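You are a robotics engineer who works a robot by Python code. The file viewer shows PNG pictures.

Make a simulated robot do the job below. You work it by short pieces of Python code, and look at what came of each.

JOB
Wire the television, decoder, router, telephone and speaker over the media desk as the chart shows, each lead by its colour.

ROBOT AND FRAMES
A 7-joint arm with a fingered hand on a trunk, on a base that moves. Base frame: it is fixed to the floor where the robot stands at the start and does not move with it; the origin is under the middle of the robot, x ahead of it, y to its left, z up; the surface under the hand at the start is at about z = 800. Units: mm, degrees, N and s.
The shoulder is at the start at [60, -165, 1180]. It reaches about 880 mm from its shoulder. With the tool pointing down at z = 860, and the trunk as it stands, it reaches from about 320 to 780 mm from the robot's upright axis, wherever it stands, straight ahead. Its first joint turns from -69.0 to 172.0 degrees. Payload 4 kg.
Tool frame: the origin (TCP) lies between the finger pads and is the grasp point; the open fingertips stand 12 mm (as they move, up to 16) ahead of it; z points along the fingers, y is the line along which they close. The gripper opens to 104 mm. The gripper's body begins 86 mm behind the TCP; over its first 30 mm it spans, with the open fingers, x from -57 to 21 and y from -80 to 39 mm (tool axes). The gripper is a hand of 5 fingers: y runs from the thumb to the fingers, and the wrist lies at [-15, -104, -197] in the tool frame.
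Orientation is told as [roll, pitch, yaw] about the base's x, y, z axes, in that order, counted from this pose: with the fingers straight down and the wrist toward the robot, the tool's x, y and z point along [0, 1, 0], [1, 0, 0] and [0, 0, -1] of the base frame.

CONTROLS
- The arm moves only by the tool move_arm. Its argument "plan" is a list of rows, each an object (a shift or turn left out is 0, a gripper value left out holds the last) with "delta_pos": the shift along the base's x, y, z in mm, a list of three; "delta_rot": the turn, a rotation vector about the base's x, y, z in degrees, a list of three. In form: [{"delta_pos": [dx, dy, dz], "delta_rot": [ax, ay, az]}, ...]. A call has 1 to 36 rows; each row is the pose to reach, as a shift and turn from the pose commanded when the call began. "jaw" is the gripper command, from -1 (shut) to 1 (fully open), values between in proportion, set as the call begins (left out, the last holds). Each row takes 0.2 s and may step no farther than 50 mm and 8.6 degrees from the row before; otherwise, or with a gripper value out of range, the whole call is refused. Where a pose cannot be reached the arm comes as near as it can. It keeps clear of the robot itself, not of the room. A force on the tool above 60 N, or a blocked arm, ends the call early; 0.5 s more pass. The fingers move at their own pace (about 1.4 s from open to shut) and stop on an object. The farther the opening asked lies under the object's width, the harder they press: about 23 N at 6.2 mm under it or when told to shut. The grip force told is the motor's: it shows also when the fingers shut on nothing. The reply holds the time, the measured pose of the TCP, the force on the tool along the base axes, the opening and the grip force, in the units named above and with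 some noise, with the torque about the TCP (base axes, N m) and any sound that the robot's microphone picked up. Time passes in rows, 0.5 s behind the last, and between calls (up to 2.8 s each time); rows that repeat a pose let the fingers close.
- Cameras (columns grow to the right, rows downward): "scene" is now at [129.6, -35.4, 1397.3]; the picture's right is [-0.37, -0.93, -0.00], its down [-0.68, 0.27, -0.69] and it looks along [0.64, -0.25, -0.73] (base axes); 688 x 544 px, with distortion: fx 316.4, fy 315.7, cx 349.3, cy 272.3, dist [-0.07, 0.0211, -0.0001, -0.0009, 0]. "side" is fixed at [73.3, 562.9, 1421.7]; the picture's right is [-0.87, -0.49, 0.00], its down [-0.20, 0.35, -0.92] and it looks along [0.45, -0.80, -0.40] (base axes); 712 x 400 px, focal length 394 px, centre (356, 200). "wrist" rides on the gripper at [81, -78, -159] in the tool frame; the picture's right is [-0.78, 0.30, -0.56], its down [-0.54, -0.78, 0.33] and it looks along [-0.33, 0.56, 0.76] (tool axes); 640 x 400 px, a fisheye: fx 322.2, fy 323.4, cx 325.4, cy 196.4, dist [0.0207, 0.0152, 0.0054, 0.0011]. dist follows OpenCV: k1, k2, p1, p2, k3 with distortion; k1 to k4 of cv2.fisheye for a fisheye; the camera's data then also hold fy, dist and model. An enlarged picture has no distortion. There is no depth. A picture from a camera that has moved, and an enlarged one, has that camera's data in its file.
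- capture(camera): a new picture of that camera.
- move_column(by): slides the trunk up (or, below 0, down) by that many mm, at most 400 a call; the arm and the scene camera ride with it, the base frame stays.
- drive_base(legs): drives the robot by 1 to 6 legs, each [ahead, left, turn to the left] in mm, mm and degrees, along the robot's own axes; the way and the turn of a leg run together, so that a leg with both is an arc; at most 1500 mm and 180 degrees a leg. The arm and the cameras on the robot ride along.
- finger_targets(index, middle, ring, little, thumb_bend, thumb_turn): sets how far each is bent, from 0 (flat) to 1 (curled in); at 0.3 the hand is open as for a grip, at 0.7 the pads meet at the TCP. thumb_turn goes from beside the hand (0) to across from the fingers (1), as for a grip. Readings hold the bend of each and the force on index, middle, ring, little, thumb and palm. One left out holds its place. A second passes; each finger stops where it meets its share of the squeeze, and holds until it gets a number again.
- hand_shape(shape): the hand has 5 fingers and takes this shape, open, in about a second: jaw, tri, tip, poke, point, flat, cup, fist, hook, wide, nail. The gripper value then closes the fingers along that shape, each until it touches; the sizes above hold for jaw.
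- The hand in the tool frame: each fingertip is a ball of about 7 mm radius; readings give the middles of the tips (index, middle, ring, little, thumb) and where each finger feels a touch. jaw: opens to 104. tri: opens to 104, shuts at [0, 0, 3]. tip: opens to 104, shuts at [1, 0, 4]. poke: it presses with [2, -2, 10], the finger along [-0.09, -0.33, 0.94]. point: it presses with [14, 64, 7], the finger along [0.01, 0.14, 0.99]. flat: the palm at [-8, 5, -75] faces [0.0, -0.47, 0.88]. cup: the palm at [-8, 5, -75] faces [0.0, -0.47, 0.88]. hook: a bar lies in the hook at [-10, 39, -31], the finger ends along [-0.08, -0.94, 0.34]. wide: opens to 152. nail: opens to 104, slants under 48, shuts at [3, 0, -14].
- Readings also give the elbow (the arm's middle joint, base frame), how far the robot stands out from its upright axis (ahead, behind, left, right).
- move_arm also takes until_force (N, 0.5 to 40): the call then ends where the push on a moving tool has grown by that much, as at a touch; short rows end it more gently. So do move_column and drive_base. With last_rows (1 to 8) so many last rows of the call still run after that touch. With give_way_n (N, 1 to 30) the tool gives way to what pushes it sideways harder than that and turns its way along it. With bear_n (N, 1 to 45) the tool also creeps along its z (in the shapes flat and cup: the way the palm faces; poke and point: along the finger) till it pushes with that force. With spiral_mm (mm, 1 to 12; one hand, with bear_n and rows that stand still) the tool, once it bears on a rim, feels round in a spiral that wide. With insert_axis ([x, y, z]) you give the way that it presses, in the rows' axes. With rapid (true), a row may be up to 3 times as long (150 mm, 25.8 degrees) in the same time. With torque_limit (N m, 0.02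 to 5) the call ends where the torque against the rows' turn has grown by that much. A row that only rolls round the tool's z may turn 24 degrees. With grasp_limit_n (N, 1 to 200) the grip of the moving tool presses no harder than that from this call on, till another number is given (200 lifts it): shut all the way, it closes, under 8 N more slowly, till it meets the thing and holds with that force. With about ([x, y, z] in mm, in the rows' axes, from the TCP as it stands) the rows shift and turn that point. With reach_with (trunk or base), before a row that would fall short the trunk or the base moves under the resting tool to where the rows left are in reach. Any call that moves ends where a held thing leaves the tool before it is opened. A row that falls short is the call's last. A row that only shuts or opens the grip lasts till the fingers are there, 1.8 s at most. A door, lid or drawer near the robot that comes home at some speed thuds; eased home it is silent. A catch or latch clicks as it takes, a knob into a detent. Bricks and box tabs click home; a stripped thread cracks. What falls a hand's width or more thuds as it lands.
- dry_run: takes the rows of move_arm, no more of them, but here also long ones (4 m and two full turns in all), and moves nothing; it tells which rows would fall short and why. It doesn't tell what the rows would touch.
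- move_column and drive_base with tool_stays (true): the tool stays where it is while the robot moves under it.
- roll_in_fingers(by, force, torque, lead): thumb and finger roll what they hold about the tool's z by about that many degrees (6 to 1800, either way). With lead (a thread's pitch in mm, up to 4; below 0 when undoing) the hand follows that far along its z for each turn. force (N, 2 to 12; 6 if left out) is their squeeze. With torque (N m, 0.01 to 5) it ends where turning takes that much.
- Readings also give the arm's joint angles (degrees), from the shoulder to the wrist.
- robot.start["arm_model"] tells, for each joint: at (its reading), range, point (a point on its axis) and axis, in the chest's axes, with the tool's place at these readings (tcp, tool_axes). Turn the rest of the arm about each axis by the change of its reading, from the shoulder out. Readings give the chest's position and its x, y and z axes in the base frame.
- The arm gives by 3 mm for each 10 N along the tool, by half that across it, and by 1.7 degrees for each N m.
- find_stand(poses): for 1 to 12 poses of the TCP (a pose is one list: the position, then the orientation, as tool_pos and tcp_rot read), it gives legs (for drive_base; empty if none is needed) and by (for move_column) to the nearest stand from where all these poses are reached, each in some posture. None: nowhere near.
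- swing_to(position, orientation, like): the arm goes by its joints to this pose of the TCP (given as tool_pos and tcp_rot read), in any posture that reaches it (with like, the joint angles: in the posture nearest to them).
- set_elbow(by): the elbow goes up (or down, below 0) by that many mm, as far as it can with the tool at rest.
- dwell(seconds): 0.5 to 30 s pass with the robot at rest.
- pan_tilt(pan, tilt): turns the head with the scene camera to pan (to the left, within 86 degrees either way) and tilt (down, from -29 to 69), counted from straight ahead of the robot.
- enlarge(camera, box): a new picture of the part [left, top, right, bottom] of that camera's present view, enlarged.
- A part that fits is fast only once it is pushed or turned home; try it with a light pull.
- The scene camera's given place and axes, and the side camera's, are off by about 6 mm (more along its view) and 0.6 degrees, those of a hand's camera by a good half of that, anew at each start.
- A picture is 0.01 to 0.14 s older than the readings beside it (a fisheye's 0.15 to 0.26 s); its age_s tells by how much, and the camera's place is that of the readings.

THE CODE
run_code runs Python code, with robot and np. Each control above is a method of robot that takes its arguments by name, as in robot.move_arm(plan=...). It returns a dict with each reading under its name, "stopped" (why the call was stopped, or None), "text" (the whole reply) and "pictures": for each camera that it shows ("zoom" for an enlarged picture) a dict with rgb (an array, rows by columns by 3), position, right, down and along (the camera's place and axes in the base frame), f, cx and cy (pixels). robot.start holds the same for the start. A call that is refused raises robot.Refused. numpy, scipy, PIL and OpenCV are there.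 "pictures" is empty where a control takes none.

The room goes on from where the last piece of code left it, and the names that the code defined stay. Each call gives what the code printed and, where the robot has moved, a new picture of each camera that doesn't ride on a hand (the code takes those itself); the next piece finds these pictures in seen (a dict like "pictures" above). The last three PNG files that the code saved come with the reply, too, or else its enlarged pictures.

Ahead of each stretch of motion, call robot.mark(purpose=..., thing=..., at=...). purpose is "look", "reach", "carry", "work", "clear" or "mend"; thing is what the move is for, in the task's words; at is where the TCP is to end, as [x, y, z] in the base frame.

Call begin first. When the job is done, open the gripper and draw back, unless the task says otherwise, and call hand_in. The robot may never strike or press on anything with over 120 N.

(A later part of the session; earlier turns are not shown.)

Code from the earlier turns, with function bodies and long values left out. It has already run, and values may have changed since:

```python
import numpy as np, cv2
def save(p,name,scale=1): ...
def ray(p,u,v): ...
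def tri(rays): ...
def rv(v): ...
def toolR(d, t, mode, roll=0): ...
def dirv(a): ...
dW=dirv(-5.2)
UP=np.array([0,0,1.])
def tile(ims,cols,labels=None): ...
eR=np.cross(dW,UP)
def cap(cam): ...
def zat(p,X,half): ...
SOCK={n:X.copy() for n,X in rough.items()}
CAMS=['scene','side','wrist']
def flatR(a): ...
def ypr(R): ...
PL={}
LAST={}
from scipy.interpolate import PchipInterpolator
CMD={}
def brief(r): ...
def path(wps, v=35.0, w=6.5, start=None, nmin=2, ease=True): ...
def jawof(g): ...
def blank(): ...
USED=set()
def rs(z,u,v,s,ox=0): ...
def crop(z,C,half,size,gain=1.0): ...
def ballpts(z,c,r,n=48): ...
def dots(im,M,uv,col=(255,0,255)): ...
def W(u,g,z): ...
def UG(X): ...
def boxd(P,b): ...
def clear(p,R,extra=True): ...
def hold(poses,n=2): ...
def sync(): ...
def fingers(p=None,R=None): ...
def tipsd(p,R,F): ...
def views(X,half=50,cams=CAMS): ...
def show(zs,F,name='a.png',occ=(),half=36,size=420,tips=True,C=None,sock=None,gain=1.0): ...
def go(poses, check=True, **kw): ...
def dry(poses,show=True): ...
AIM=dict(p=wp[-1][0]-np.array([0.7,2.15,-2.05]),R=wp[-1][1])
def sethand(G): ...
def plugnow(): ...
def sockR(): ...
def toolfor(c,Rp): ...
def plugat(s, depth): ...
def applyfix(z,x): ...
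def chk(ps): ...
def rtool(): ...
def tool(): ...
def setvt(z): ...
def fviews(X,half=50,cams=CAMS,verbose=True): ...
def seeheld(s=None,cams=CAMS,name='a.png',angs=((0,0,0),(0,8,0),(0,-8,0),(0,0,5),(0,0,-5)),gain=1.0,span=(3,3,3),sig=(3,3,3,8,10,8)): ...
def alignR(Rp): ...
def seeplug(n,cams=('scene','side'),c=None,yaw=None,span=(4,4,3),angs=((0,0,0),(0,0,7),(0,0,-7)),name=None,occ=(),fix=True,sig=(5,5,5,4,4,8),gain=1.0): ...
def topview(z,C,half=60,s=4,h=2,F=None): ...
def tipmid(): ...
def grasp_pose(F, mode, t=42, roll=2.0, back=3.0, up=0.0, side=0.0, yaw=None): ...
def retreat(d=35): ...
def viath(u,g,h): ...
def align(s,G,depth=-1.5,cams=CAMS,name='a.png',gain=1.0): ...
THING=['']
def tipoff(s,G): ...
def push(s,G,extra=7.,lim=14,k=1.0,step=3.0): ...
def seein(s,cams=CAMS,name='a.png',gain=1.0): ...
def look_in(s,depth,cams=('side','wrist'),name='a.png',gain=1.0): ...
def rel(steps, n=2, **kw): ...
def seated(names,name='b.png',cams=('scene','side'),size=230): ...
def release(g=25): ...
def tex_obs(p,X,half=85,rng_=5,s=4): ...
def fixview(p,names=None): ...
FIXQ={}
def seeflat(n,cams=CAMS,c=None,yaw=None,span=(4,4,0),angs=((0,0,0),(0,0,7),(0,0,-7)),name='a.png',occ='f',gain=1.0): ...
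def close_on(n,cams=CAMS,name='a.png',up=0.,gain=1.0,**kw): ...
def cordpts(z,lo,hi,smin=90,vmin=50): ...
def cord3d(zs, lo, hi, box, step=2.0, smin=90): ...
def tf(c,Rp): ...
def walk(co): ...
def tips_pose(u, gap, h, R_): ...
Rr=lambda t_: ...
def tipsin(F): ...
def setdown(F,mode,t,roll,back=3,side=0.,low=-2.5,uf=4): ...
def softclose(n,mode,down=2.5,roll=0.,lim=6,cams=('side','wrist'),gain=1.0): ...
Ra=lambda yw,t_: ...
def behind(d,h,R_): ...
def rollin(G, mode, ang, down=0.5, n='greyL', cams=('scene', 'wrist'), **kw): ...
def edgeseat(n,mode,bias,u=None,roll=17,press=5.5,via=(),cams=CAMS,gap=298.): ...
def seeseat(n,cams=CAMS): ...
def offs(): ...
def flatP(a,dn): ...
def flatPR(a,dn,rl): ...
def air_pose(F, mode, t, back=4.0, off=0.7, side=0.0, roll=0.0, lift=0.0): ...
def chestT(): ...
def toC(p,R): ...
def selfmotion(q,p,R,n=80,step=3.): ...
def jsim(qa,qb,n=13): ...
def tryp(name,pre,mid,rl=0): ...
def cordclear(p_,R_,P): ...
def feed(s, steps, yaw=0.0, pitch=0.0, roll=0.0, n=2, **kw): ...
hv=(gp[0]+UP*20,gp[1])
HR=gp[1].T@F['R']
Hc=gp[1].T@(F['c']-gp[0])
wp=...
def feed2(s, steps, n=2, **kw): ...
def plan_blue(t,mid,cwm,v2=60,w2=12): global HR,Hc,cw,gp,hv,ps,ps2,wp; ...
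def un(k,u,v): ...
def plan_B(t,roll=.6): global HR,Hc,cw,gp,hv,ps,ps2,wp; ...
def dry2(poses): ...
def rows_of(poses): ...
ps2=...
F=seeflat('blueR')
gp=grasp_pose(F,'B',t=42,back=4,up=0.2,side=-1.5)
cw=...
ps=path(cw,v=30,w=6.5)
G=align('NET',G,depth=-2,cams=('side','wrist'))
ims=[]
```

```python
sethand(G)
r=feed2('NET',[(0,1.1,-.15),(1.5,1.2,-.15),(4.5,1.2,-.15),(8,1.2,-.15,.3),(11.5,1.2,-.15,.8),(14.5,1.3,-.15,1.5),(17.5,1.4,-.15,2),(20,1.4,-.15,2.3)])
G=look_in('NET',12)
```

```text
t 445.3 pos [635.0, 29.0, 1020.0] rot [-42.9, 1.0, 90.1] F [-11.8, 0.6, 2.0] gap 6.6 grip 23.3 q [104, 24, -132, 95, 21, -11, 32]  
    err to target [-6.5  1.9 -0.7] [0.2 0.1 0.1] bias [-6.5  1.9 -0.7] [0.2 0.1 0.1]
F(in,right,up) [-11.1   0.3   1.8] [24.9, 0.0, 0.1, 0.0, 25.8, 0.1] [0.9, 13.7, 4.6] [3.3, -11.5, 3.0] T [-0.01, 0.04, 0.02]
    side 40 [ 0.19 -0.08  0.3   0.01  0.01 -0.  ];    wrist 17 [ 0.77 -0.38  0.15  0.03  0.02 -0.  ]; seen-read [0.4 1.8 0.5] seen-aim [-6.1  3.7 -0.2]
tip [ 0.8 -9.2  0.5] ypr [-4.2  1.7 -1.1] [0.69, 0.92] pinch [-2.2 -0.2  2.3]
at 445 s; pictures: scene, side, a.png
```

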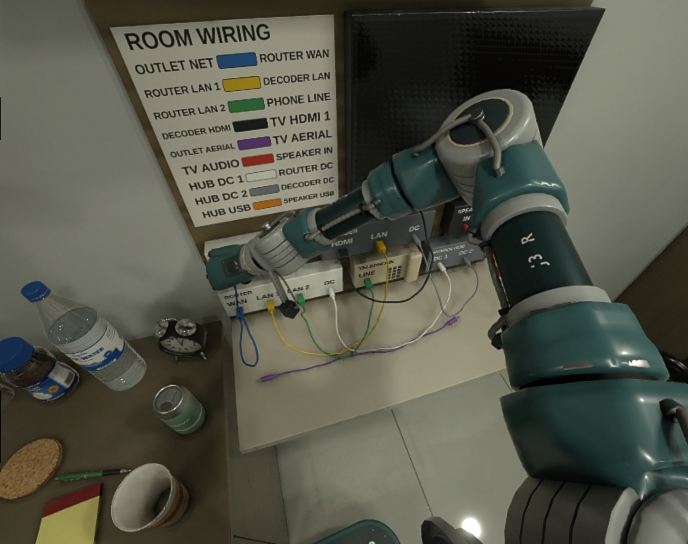

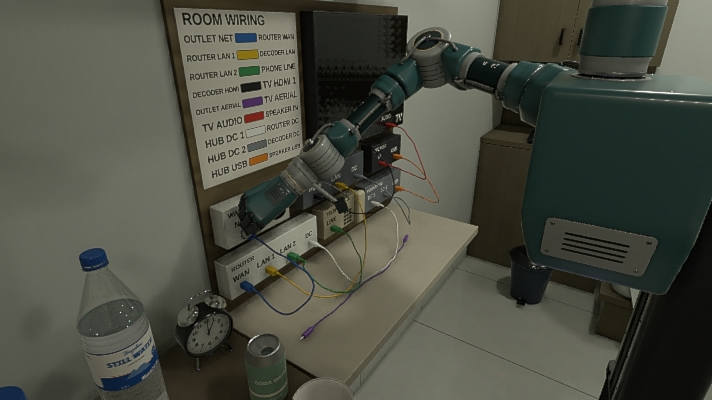

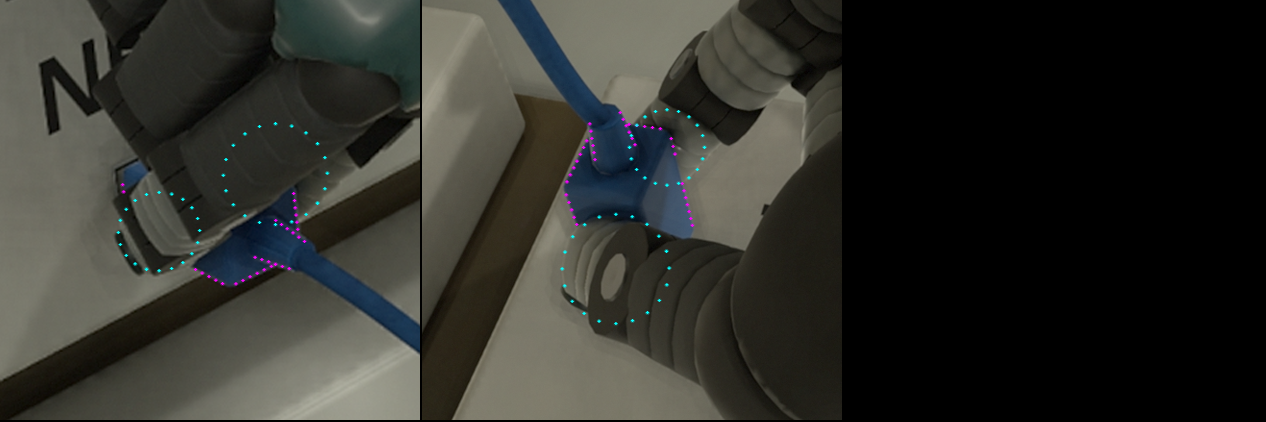

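```python
r=feed2('NET',[(-0.5,.6,.2,2),(0.5,1,.3,4),(3,1.2,.3,4.5),(5.5,1.3,.3,4.5),(7,1.3,.3,4.5)])
G=look_in('NET',13)
```

```text
t 446.8 pos [639.1, 27.1, 1020.8] rot [-42.3, 0.7, 95.1] F [-14.6, 2.4, 0.1] gap 6.7 grip 23.1 q [105, 24, -134, 92, 20, -3, 30]  
    heard snap
    err to target [-9.2  3.5 -0.2] [0.4 0.7 0.5] bias [-9.2  3.5 -0.2] [0.4 0.7 0.5]
F(in,right,up) [-15.5  -1.    1.6] [27.4, 0.0, 0.0, 0.1, 26.3, 0.0] [0.9, 13.7, 4.6] [3.3, -11.5, 3.0] T [0.01, 0.06, 0.01]
    side 33 [ 0.12 -0.15  0.37  0.    0.01 -0.01];    wrist 17 [ 0.12  0.6  -0.31  0.01  0.03  0.03]; seen-read [0.4 0.8 0.2] seen-aim [-8.7  4.3 -0.1]
tip [  0.7 -13.2   0.7] ypr [ 0.4  0.6 -1. ] [0.77, 0.95] pinch [-1.9 -0.4  2.1]
at 447 s; pictures: scene, side, a.png
```

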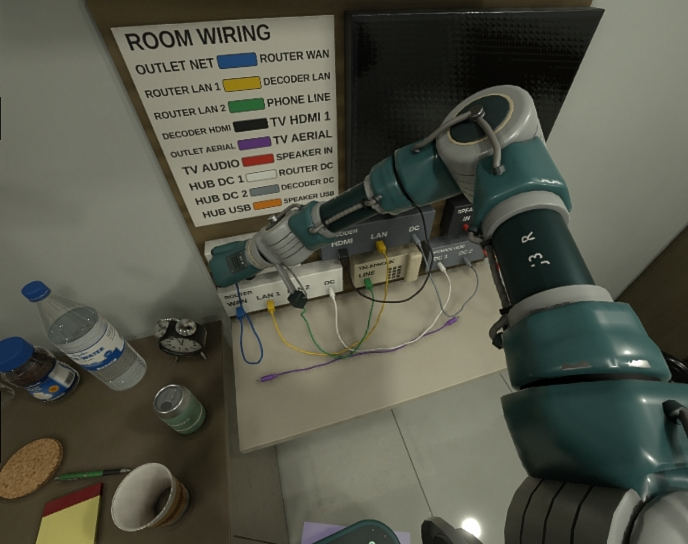

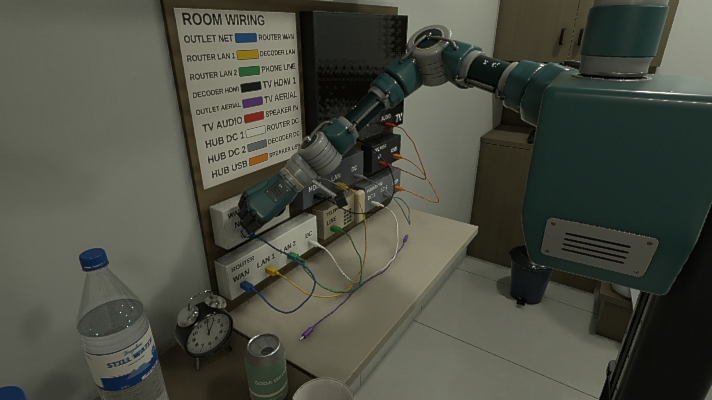

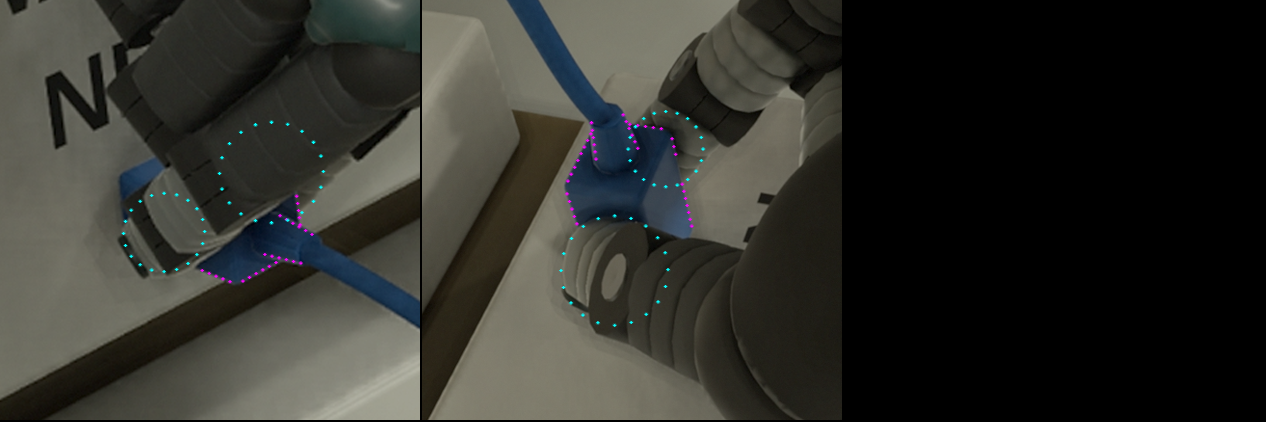

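```python
r=feed2('NET',[(-4.5,-.5,0,-2),(-9.5,-1,0,-4),(-14,-1.3,0,-5.5)])
G=look_in('NET',13)
sc=cap('scene'); sd=cap('side')
save(tile([zat(sc,W(20,150,820),160)['rgb'],zat(sc,W(330,150,820),160)['rgb']],2),'b.png'); save(tile([zat(sd,W(0,150,820),110)['rgb'],zat(sd,W(330,150,820),110)['rgb']],2),'c.png')
```

```text
t 447.9 pos [636.5, 26.8, 1019.5] rot [-42.9, 1.0, 88.9] F [2.7, 1.8, -1.2] gap 6.3 grip 23.0 q [104, 25, -131, 96, 21, -13, 32]  
    err to target [ 2.1 -0.8 -1.5] [ 0.2  0.1 -0.1] bias [ 2.1 -0.8 -1.5] [ 0.2  0.1 -0.1]
F(in,right,up) [ 1.3 -2.  -1.5] [25.1, 0.0, 0.0, 0.0, 23.0, 0.0] [0.3, 12.4, 4.4] [-0.9, -11.8, 2.3] T [0.07, 0.01, 0.01]
    side 40 [ 0.19 -0.08  0.31  0.    0.01 -0.  ];    wrist 17 [ 1.07  0.42 -0.06  0.06  0.02 -0.06]; seen-read [0.8 1.9 0.8] seen-aim [ 2.9  1.1 -0.8]
tip [ -0.2 -13.2   0.1] ypr [ 1.  -0.5 -2.7] [0.77, 0.89] pinch [-2.6 -1.3  3.3]
at 448 s; pictures: scene, side, a.png, b.png, c.png
```

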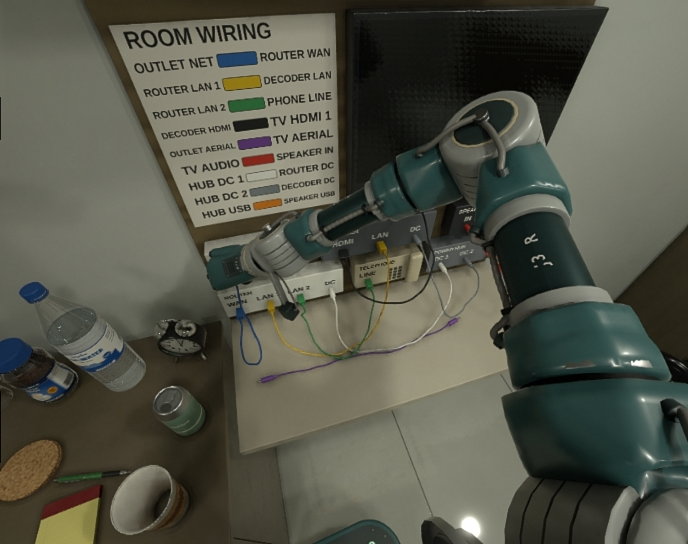

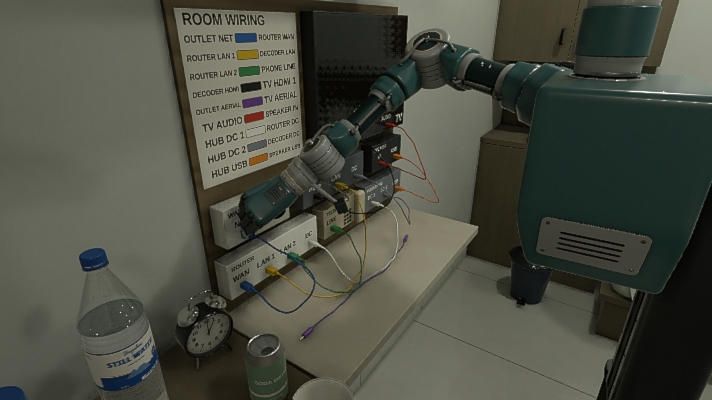

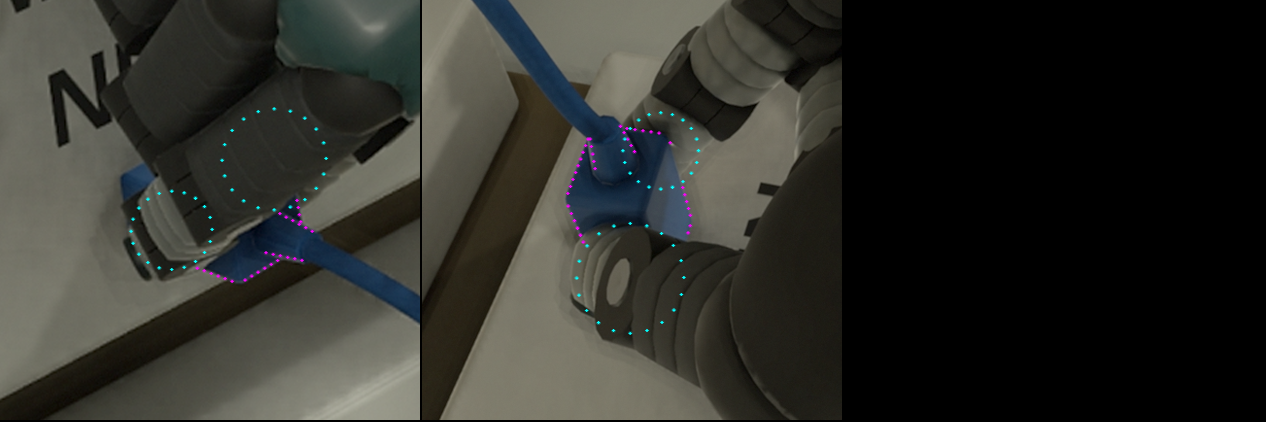

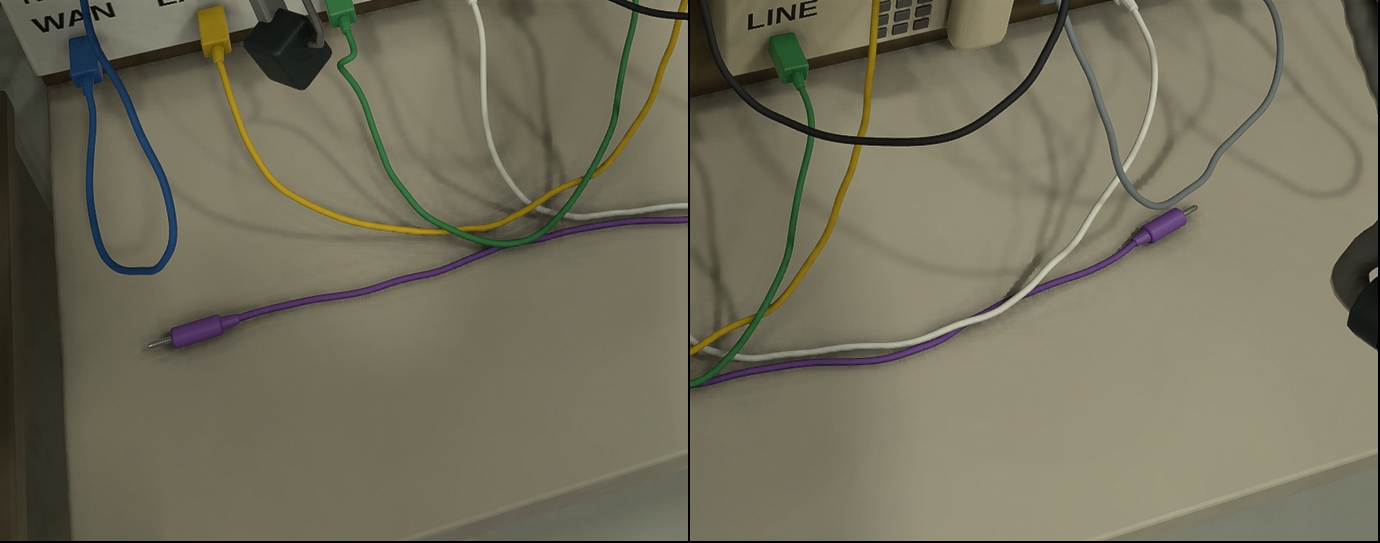

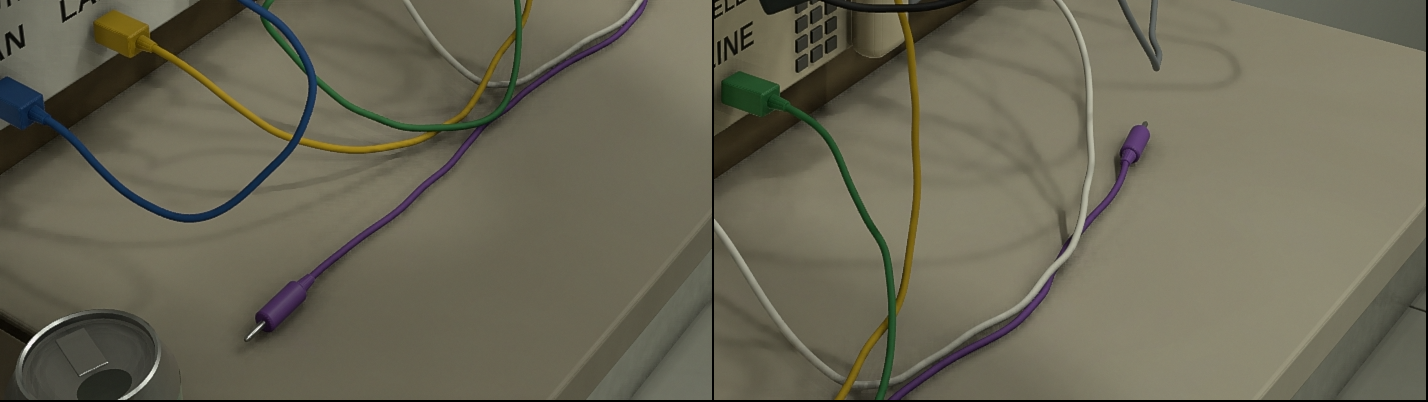

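```python
r=feed2('NET',[(-1.6,-.5,-.4,-.5)])
G=look_in('NET',13); USED.add('NET')
FL=seeflat('purpleL',('scene','side'),c=W(-71,157,806),span=(6,6,0),occ=(),name=None)
FR=seeflat('purpleR',('scene','side'),c=W(430,137,806),span=(6,6,0),occ=(),name='a.png')
sc=cap('scene'); sd=cap('side'); C=W(410,110,850)
z1,z2=zat(sc,C,110),zat(sd,C,110); save(tile([z1['rgb'],z2['rgb']],2),'b.png')
```

```text
t 448.6 pos [636.7, 27.5, 1018.8] rot [-42.9, 0.8, 88.2] F [5.2, 0.1, -2.4] gap 6.2 grip 23.5 q [104, 26, -130, 97, 21, -15, 32]  
    err to target [ 3.8 -0.9 -1.8] [ 0.4  0.1 -0.3] bias [ 3.8 -0.9 -1.8] [ 0.4  0.1 -0.3]
F(in,right,up) [ 4.6 -1.2 -2. ] [23.4, 0.0, 0.0, 0.0, 22.7, 0.1] [0.3, 12.4, 4.4] [-0.5, -10.4, 2.5] T [0.07, 0.05, 0.0]
    side 39 [ 0.18 -0.08  0.3   0.01  0.01 -0.  ];    wrist 17 [ 1.12  0.13 -1.67  0.22  0.09 -0.04]; seen-read [0.  1.2 1.2] seen-aim [ 3.9  0.3 -0.7]
tip [  0.3 -13.1   0.3] ypr [ 0.8 -0.4 -3.9] [0.76, 0.96] pinch [-3.2 -0.3  2.7]
    scene 32 [-0.01  0.03  0.15 -0.01  0.    0.  ];    side 39 [ 0.18 -0.08  0.3   0.01  0.01 -0.  ]; seen-read [0.  1.2 1.2] seen-aim [ 3.9  0.3 -0.7]
purpleL u,gap,z [-70.6 157.8 805.6] ypr [87.2  0.1 -0. ] desk 799.6 [0.93, 0.87] sd [0.12 0.07 0.1  0.01 0.64 0.41]
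    scene 32 [-0.01  0.03  0.15 -0.01  0.    0.  ];    side 39 [ 0.18 -0.08  0.3   0.01  0.01 -0.  ]; seen-read [0.  1.2 1.2] seen-aim [ 3.9  0.3 -0.7]
purpleR u,gap,z [427.9 139.  805.6] ypr [-80.7  -0.1   0. ] desk 799.7 [0.89, 0.81] sd [0.15 0.06 0.11 0.01 0.43 0.23]
at 449 s; pictures: scene, side, a.png, b.png
```

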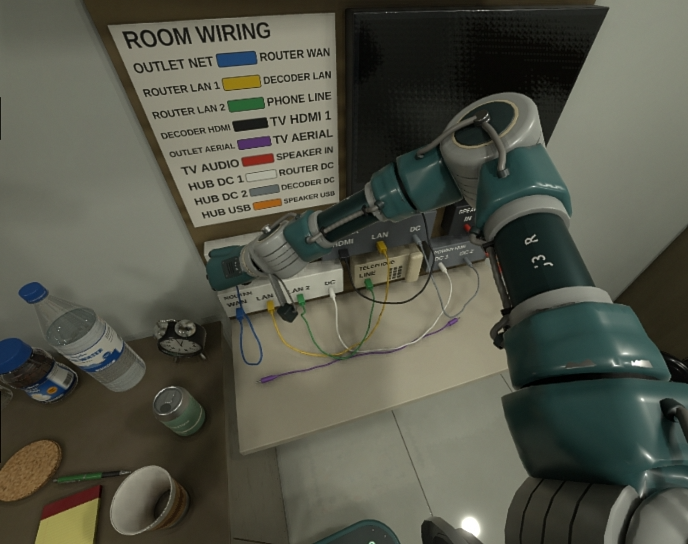

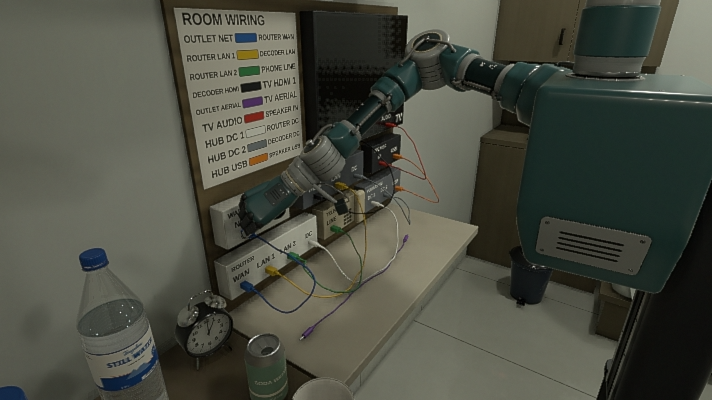

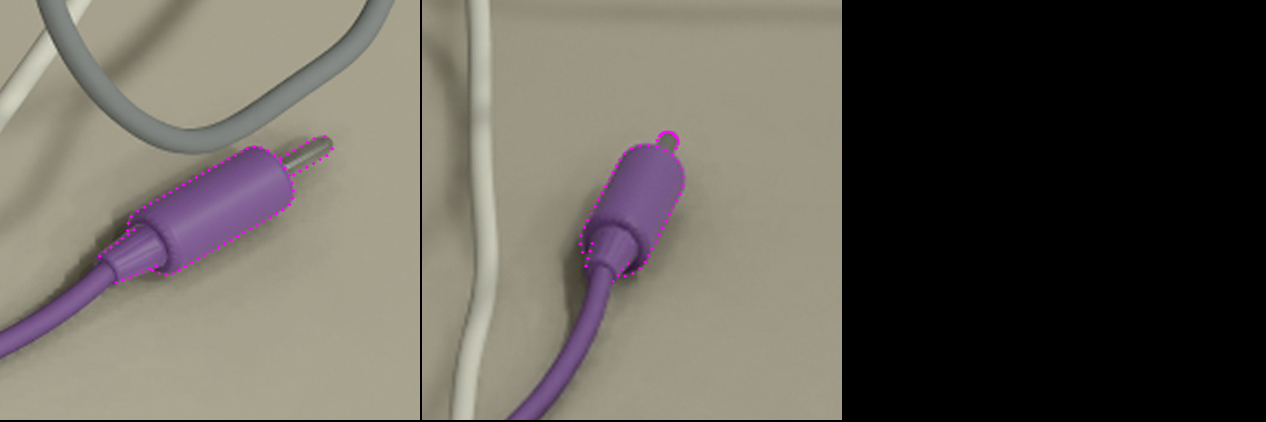

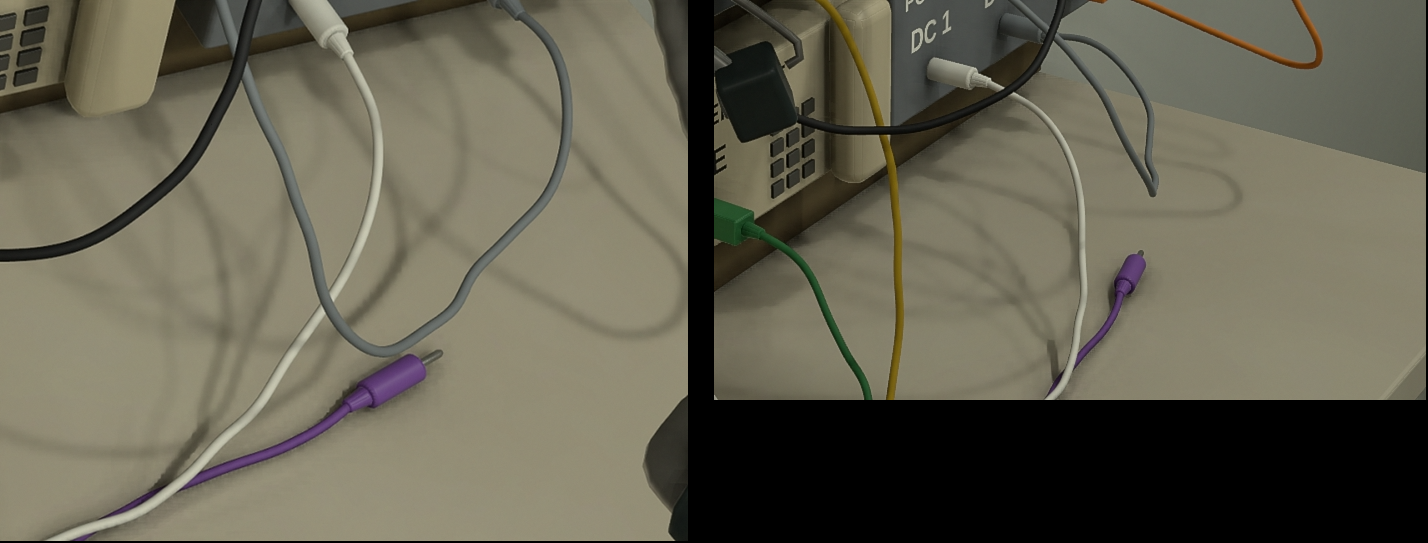

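```python
def dense(P,st=2.):
    P=np.array(P,float); s=np.r_[0,np.cumsum(np.linalg.norm(np.diff(P,axis=0),axis=1))]; return PchipInterpolator(s,P)(np.arange(0,s[-1],st))
def match(za,A,zb,B):
    ra=[ray(za,*p) for p in dense(A,10)]; rb=[ray(zb,*p) for p in dense(B,2)]
    E=np.array([[tri([a,b])[1][0] for b in rb] for a in ra])
    D=E.copy(); 
    for i in range(1,len(ra)): D[i]+=np.minimum.accumulate(D[i-1])
    j=D[-1].argmin(); js=[j]
    for i in range(len(ra)-2,-1,-1): j=D[i][:j+1].argmin(); js.append(j)
    js=js[::-1]; return np.array([UG(tri([a,rb[j]])[0]) for a,j in zip(ra,js)]),np.array([E[i,j] for i,j in enumerate(js)])
o=np.array([714,0])
WH,e=match(z1,[(345,55),(372,100),(380,150),(372,210),(352,260),(325,310),(290,355),(262,400),(225,437),(190,475)],z2,np.array([(995,86),(1035,108),(1065,145),(1079,190),(1082,240),(1084,290),(1078,340),(1070,375),(1055,398)])-o)
print(WH[::4].round().astype(int).tolist(),e.max().round(1))
GR,e=match(z1,[(250,90),(280,150),(305,220),(320,285),(345,330),(380,352),(420,335),(458,305),(478,268),(530,215),(560,170),(568,110),(555,50),(520,15)],z2,np.array([(1025,0),(1065,45),(1105,100),(1135,155),(1153,193),(1154,180),(1149,160),(1150,110),(1125,65),(1090,40),(1045,35)])-o)
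print(GR[::5].round().astype(int).tolist(),e.max().round(1))
for t in (44,50,54):
    gp=grasp_pose(FR,'B',t=t,back=2.5,up=0,roll=-3.5); print(t,clear(*gp),cordclear(*gp,WH),cordclear(*gp,GR))
blank()
```

```text
[[441, 41, 890], [444, 54, 886], [440, 71, 883], [433, 86, 878], [425, 99, 871], [415, 110, 864], [405, 118, 855], [395, 125, 845], [380, 134, 842], [368, 141, 835], [356, 149, 829], [341, 156, 827], [328, 161, 820]] 2.2
[[333, 123, 994], [339, 133, 981], [344, 144, 966], [347, 154, 953], [349, 165, 937], [360, 171, 915], [384, 169, 885], [417, 155, 866], [441, 144, 862], [456, 132, 869], [480, 121, 867], [498, 111, 875], [510, 95, 882], [519, 76, 889], [525, 54, 891]] 0.2
44 (77.1, 'plugDC1', 10.7) (np.float64(-5.7), 13, [409.0, 115.0, 861.0]) (np.float64(3.7), 17, [422.0, 153.0, 864.0])
50 (79.6, 'plugDC1', 9.4) (np.float64(-7.8), 13, [408.0, 116.0, 857.0]) (np.float64(-1.8), 19, [368.0, 171.0, 904.0])
54 (81.5, 'plugDC1', 8.5) (np.float64(-8.5), 13, [405.0, 118.0, 855.0]) (np.float64(-9.3), 19, [368.0, 171.0, 904.0])
at 449 s; pictures: z.png
```

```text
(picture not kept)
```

```python
C=W(-75,120,900); zs=fviews(C,150,('scene','side'))
BLU=cord3d(zs,100,120,((-130,-20),(40,220),(820,1030)),1.5,smin=90)
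print([(z,*np.median(BLU[np.abs(BLU[:,2]-z)<2][:,:2],0).round().astype(int).tolist(),BLU[np.abs(BLU[:,2]-z)<2][:,1].max().round()) for z in range(830,1020,15) if (np.abs(BLU[:,2]-z)<2).any()])
F=FL; CMD.update(AIM)
def plan_L(t,mid):
    global HR,Hc,gp,hv,wp,ps,cw,ps2
    gp=grasp_pose(F,'A',t=t,back=2.5,up=0,roll=-3.5); hv=(gp[0]+UP*18+eR*5-dW*1,gp[1]); a=ypr(F['R'])[0]
    p_,R_=AIM['p']+dW*2,AIM['R']
    wp=[(p_+(UP*.75-dW*.66)*42,R_)]+mid+[(W(-35,190,865),toolR(dirv(a+2),t-2,'A')),hv]
    ps=path(wp,v=34,w=7.5,start=(p_,R_)); chk(ps[2:]); print('blue',min(cordclear(a_,b_,BLU)[0] for a_,b_ in ps[2:]),cordclear(*gp,BLU),clear(*gp),dry2(ps))
    HR=gp[1].T@F['R']; Hc=gp[1].T@(F['c']-gp[0])
    cw=[tf(W(-50,230,810),flatR(86)),tf(W(-40,298,805),flatPR(85.25,0,-7.5)),tf(W(-30,270,860),flatR(80)),tf(W(5,170,980),flatR(40)),tf(SOCK['OAER']-dW*50,sockR()),tf(SOCK['OAER']-dW*14,sockR())]
    ps2=path(cw,v=40,w=10,start=gp,ease=False); chk(ps2); print(len(ps2),dry2(ps[1::2]+[gp]+ps2))
for t in (42,46):
  for mid in ([(W(-20,170,1020),toolR(dirv(-45),0,'B'))],[(W(-30,160,1030),toolR(dirv(-40),12,'B')),(W(0,215,950),toolR(dirv(100),25,'A'))]):
    plan_L(t,mid)
blank()
```

```text
scene 32 [-0.01  0.03  0.15 -0.01  0.    0.  ];    side 39 [ 0.18 -0.08  0.3   0.01  0.01 -0.  ]; seen-read [0.  1.2 1.2] seen-aim [ 3.9  0.3 -0.7]
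[(830, -73, 82, np.float64(91.0)), (845, -79, 56, np.float64(118.0)), (860, -73, 130, np.float64(133.0)), (875, -108, 121, np.float64(146.0)), (890, -88, 157, np.float64(160.0)), (905, -78, 168, np.float64(170.0)), (920, -69, 176, np.float64(180.0)), (935, -64, 180, np.float64(187.0)), (950, -58, 174, np.float64(193.0)), (965, -58, 157, np.float64(198.0)), (980, -64, 135, np.float64(196.0)), (995, -84, 154, np.float64(181.0)), (1010, -79, 62, np.float64(103.0))]
rows 20 min clearance (56.8, 'plugNET') desk 29.4
blue 8.5 (np.float64(13.4), 1, [-70.0, 120.0, 847.0]) (82.5, 'plugLAN1', 11.4) OK
rows 16 min clearance (16.4, 'outlet') desk 11.9
16 OK
rows 20 min clearance (56.4, 'plugNET') desk 29.4
blue 8.5 (np.float64(13.4), 1, [-70.0, 120.0, 847.0]) (82.5, 'plugLAN1', 11.4) OK
rows 16 min clearance (16.4, 'outlet') desk 11.9
16 OK
rows 20 min clearance (57.4, 'plugNET') desk 28.4
blue 9.3 (np.float64(15.6), 1, [-70.0, 120.0, 847.0]) (82.8, 'plugLAN1', 10.4) OK
rows 16 min clearance (17.2, 'outlet') desk 11.1
16 OK
rows 20 min clearance (56.7, 'plugNET') desk 28.4
blue 9.3 (np.float64(15.6), 1, [-70.0, 120.0, 847.0]) (82.8, 'plugLAN1', 10.4) OK
rows 16 min clearance (17.2, 'outlet') desk 11.1
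16 OK
at 449 s; pictures: scene, side, z.png
```

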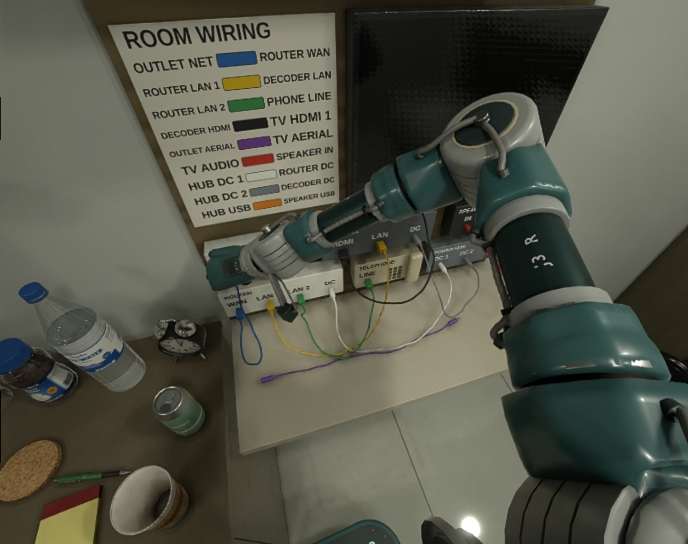

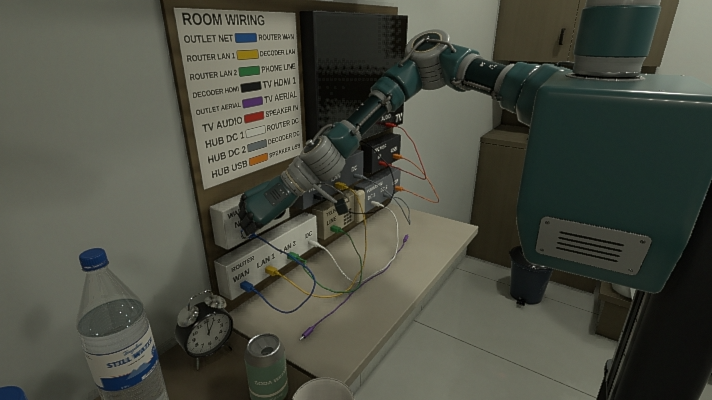

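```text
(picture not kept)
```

```python
robot.mark(purpose='clear',thing='blue lead, plug in outlet NET',at=retreat(42)[0].round().tolist())
CMD.update(AIM); go([(AIM['p']+dW*2.5,AIM['R'])]*2,jaw=jawof(24),check=False)
AIM['p']=AIM['p']-dW*2
plan_L(46,[(W(-15,170,1020),toolR(dirv(-45),0,'B'))])
AIM['p']=AIM['p']+dW*2; CMD.update(AIM)
THING[0]='purple lead, plug'
robot.mark(purpose='reach',thing='purple lead, left plug',at=gp[0].round().tolist())
r=go(hold(ps,2),jaw=jawof(21))
F=seeflat('purpleL'); seated(['NET','WAN'])
```

```text
t 449.5 pos [634.9, 28.0, 1019.7] rot [-42.9, 0.8, 88.4] F [-0.6, 0.3, 0.2] gap 18.7 grip 0.1 q [104, 25, -131, 96, 21, -14, 32]  
    err to target [-0.4 -0.2 -0.9] [ 0.4  0.1 -0.1] bias [-0.4 -0.2 -0.9] [ 0.4  0.1 -0.1]
rows 20 min clearance (57.0, 'plugNET') desk 28.4
blue 9.3 (np.float64(15.6), 1, [-70.0, 120.0, 847.0]) (82.8, 'plugLAN1', 10.4) OK
rows 16 min clearance (17.2, 'outlet') desk 11.1
16 OK
t 455.1 pos [497.2, 18.8, 829.7] rot [45.9, -3.2, -2.7] F [-0.7, 0.3, -0.4] gap 21.3 grip 0.0 q [36, 41, -81, 96, -12, -21, 124]  
    err to target [ 0.2 -0.6 -0.8] [-0.1  0.3  0.1] bias [ 0.2 -0.6 -0.8] [-0.1  0.3  0.1]
    scene 3 [-0.02  0.01  0.07 -0.01 -0.   -0.  ];    side 3 [ 0. -0.  0.  0. -0. -0.];    wrist 15 [ 0.73  0.1  -0.8   0.    0.02 -0.04]; seen-read [-0.7  0.1 -1.4] seen-aim [-0.5 -0.5 -2.2]
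purpleL u,gap,z [-70.8 157.6 805.5] ypr [87.7  0.3 -0. ] desk 799.5 [0.85, 0.82, 0.89] sd [0.09 0.07 0.1  0.01 0.61 0.39]
   tips in plug frame [array([ -8.4, -17.4,  21.4]), array([-8.4, 20.5, 19.5])] clear (81.4, 'plugLAN1', 26.3)
NET body off face -0.5 [ 0.8  0.2 -2.5] [1.0, 0.76]
WAN body off face -0.3 [-0.7  0.3 -0.4] [0.86, 0.96]
at 455 s; pictures: scene, side, a.png, b.png
```

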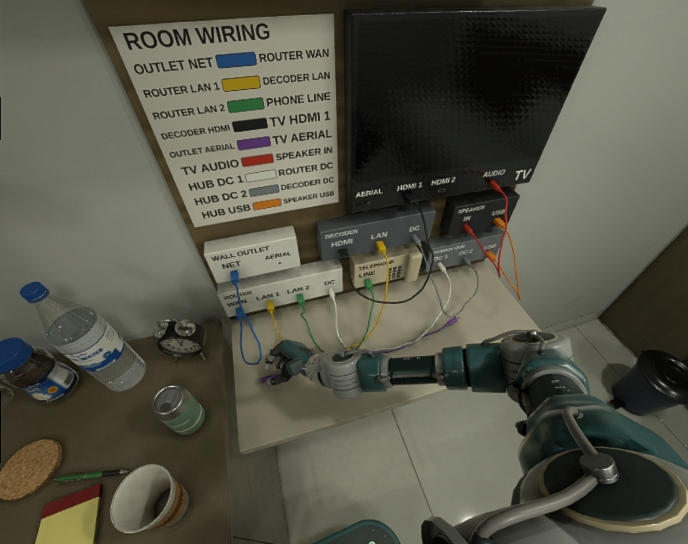

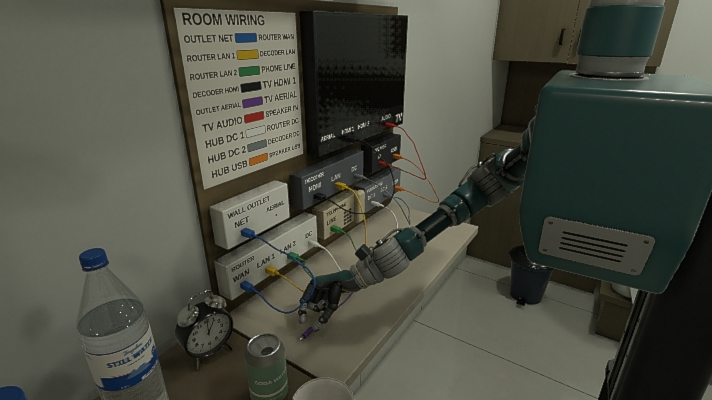

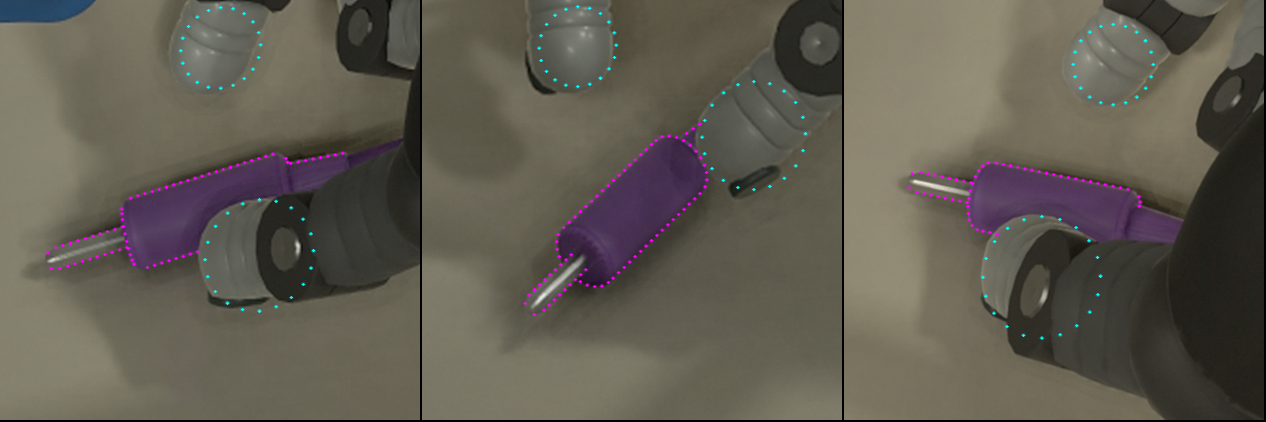

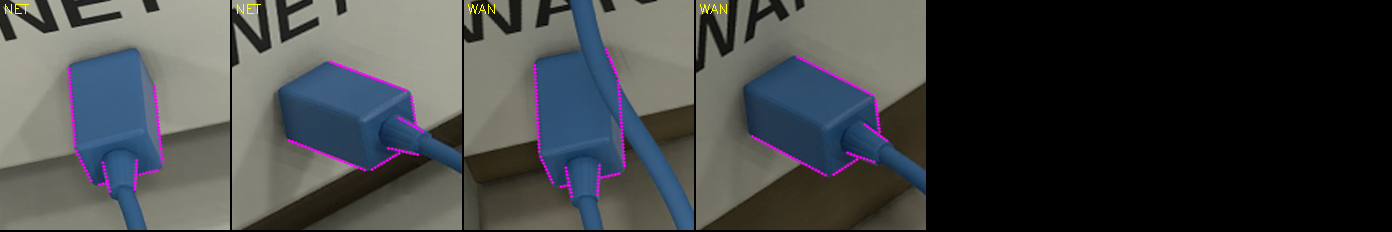

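```python
r=setdown(F,'A',46,-1.0,back=3,uf=3.5)
F=seeflat('purpleL',cams=('side','wrist')); tipsin(F)
```

```text
t 458.3 pos [501.1, 24.8, 811.9] rot [46.3, -0.9, -2.7] F [-0.3, 0.2, 1.5] gap 23.8 grip 0.1 q [36, 39, -82, 92, -10, -19, 123]  
    err to target [2.4 0.8 2.8] [ 0.3  0.1 -0.4] bias [1.9 0.4 0.6] [ 0.2  0.2 -0.3]
[0.0, 0.1, 0.1, 0.1, 2.7, 0.1]
    side 3 [ 0. -0.  0.  0. -0. -0.];    wrist 2 [-0.28 -0.78 -0.97  0.03  0.02 -0.02]; seen-read [-0.2  0.2 -0.9] seen-aim [ 1.7  0.6 -0.3]
purpleL u,gap,z [-70.6 157.5 805.4] ypr [87.8  0.1 -0. ] desk 799.5 [0.77, 0.73] sd [0.1  0.1  0.1  0.01 0.48 0.43]
   tips in plug frame [array([ -2.1, -21.3,   3.4]), array([-1.2, 16. ,  3.8])] clear (79.1, 'plugLAN1', 8.6)
tips in plug frame [array([ -2.1, -21.3,   3.4]), array([-1.2, 16. ,  3.8])] forces [0.0, 0.1, 0.1, 0.1, 2.7, 0.1] F [-0.3, 0.2, 1.5] [0.14, 0.33, 0.23] touch-centre [None, array([  1.7,   0.9, -10. ])]
at 458 s; pictures: scene, side, a.png
```

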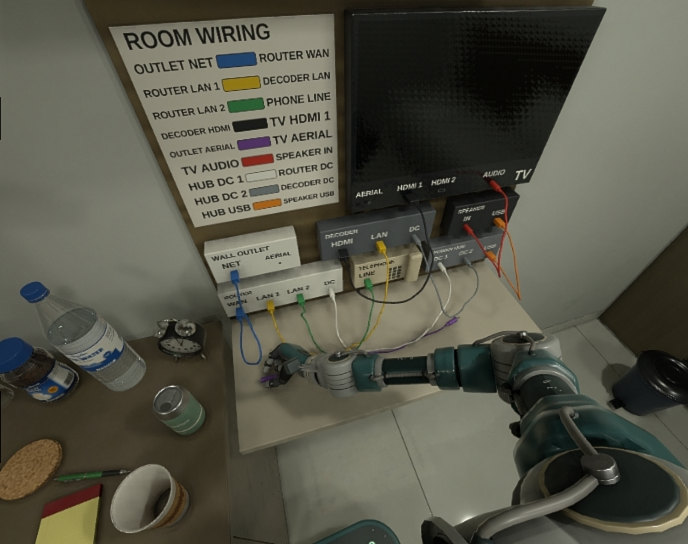

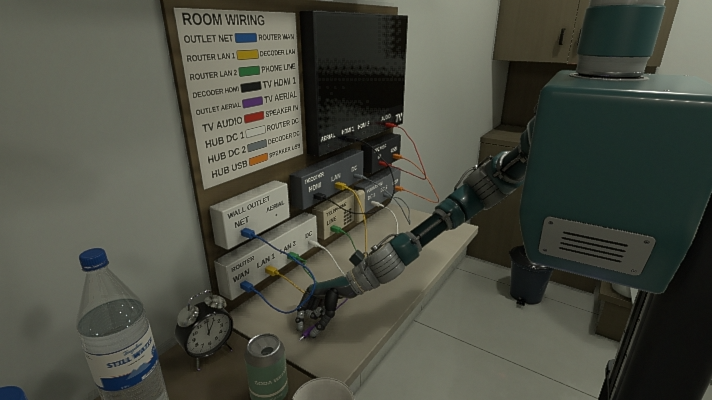

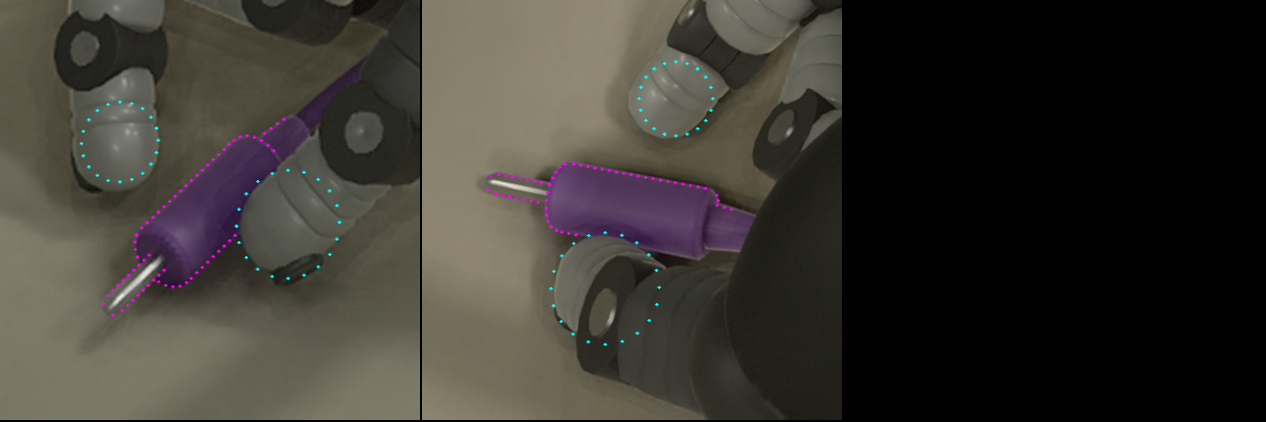

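```python
CMD.update(AIM); Q=rv(F['R'][:,0]*1.5); piv=AIM['p']+AIM['R']@np.array([0,0,3.4])
tg=(piv+Q@(AIM['p']-piv)-UP*0.6-dW*1.5,Q@AIM['R'])
go([tg]*5,jaw=-1,grasp_limit_n=4,check=False)
G=seeplug('purpleL',CAMS,PL['purpleL']['c'],None,(3,3,0),((0,0,0),(0,0,4),(0,0,-4)),'a.png','f',sig=(3,3,0.2,1,1,5)); tipsin(G); sethand(G); offs()
```

```text
t 459.7 pos [499.9, 22.8, 812.0] rot [46.1, 0.1, -2.6] F [0.8, -0.1, 5.0] gap 3.6 grip 4.0 q [38, 39, -83, 92, -8, -19, 123]  
    err to target [ 2.1 -1.7  1.3] [-0.  -0.3 -0.2] bias [ 2.1 -1.7  1.3] [-0.  -0.3 -0.2]
    scene 3 [-0.04  0.01  0.09 -0.01 -0.01  0.  ];    side 3 [ 0. -0.  0.  0. -0. -0.];    wrist 1 [ 0.4  -0.83 -1.11  0.03  0.03 -0.01]; seen-read [ 0.7 -0.4 -1.7] seen-aim [ 2.9 -2.1 -0.4]
purpleL u,gap,z [-70.8 157.9 805.5] ypr [87.7  0.5  0. ] desk 799.6 [0.81, 0.92, 0.24] sd [0.11 0.11 0.14 0.01 0.53 0.38]
tips in plug frame [array([ -3.3, -12.9,   1.7]), array([-3.9,  9.7,  3.8])] forces [6.7, 0.1, 0.0, 0.0, 7.1, 0.1] F [0.8, -0.1, 5.0] [0.95, -0.26, 5.47] touch-centre [array([ 0. ,  4. , -1.8]), array([ 0.6, -2.7, -5.9])]
axis beyond nominal pinch 2.35 along 4.2 tip distance 22.7
at 460 s; pictures: scene, side, a.png
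```

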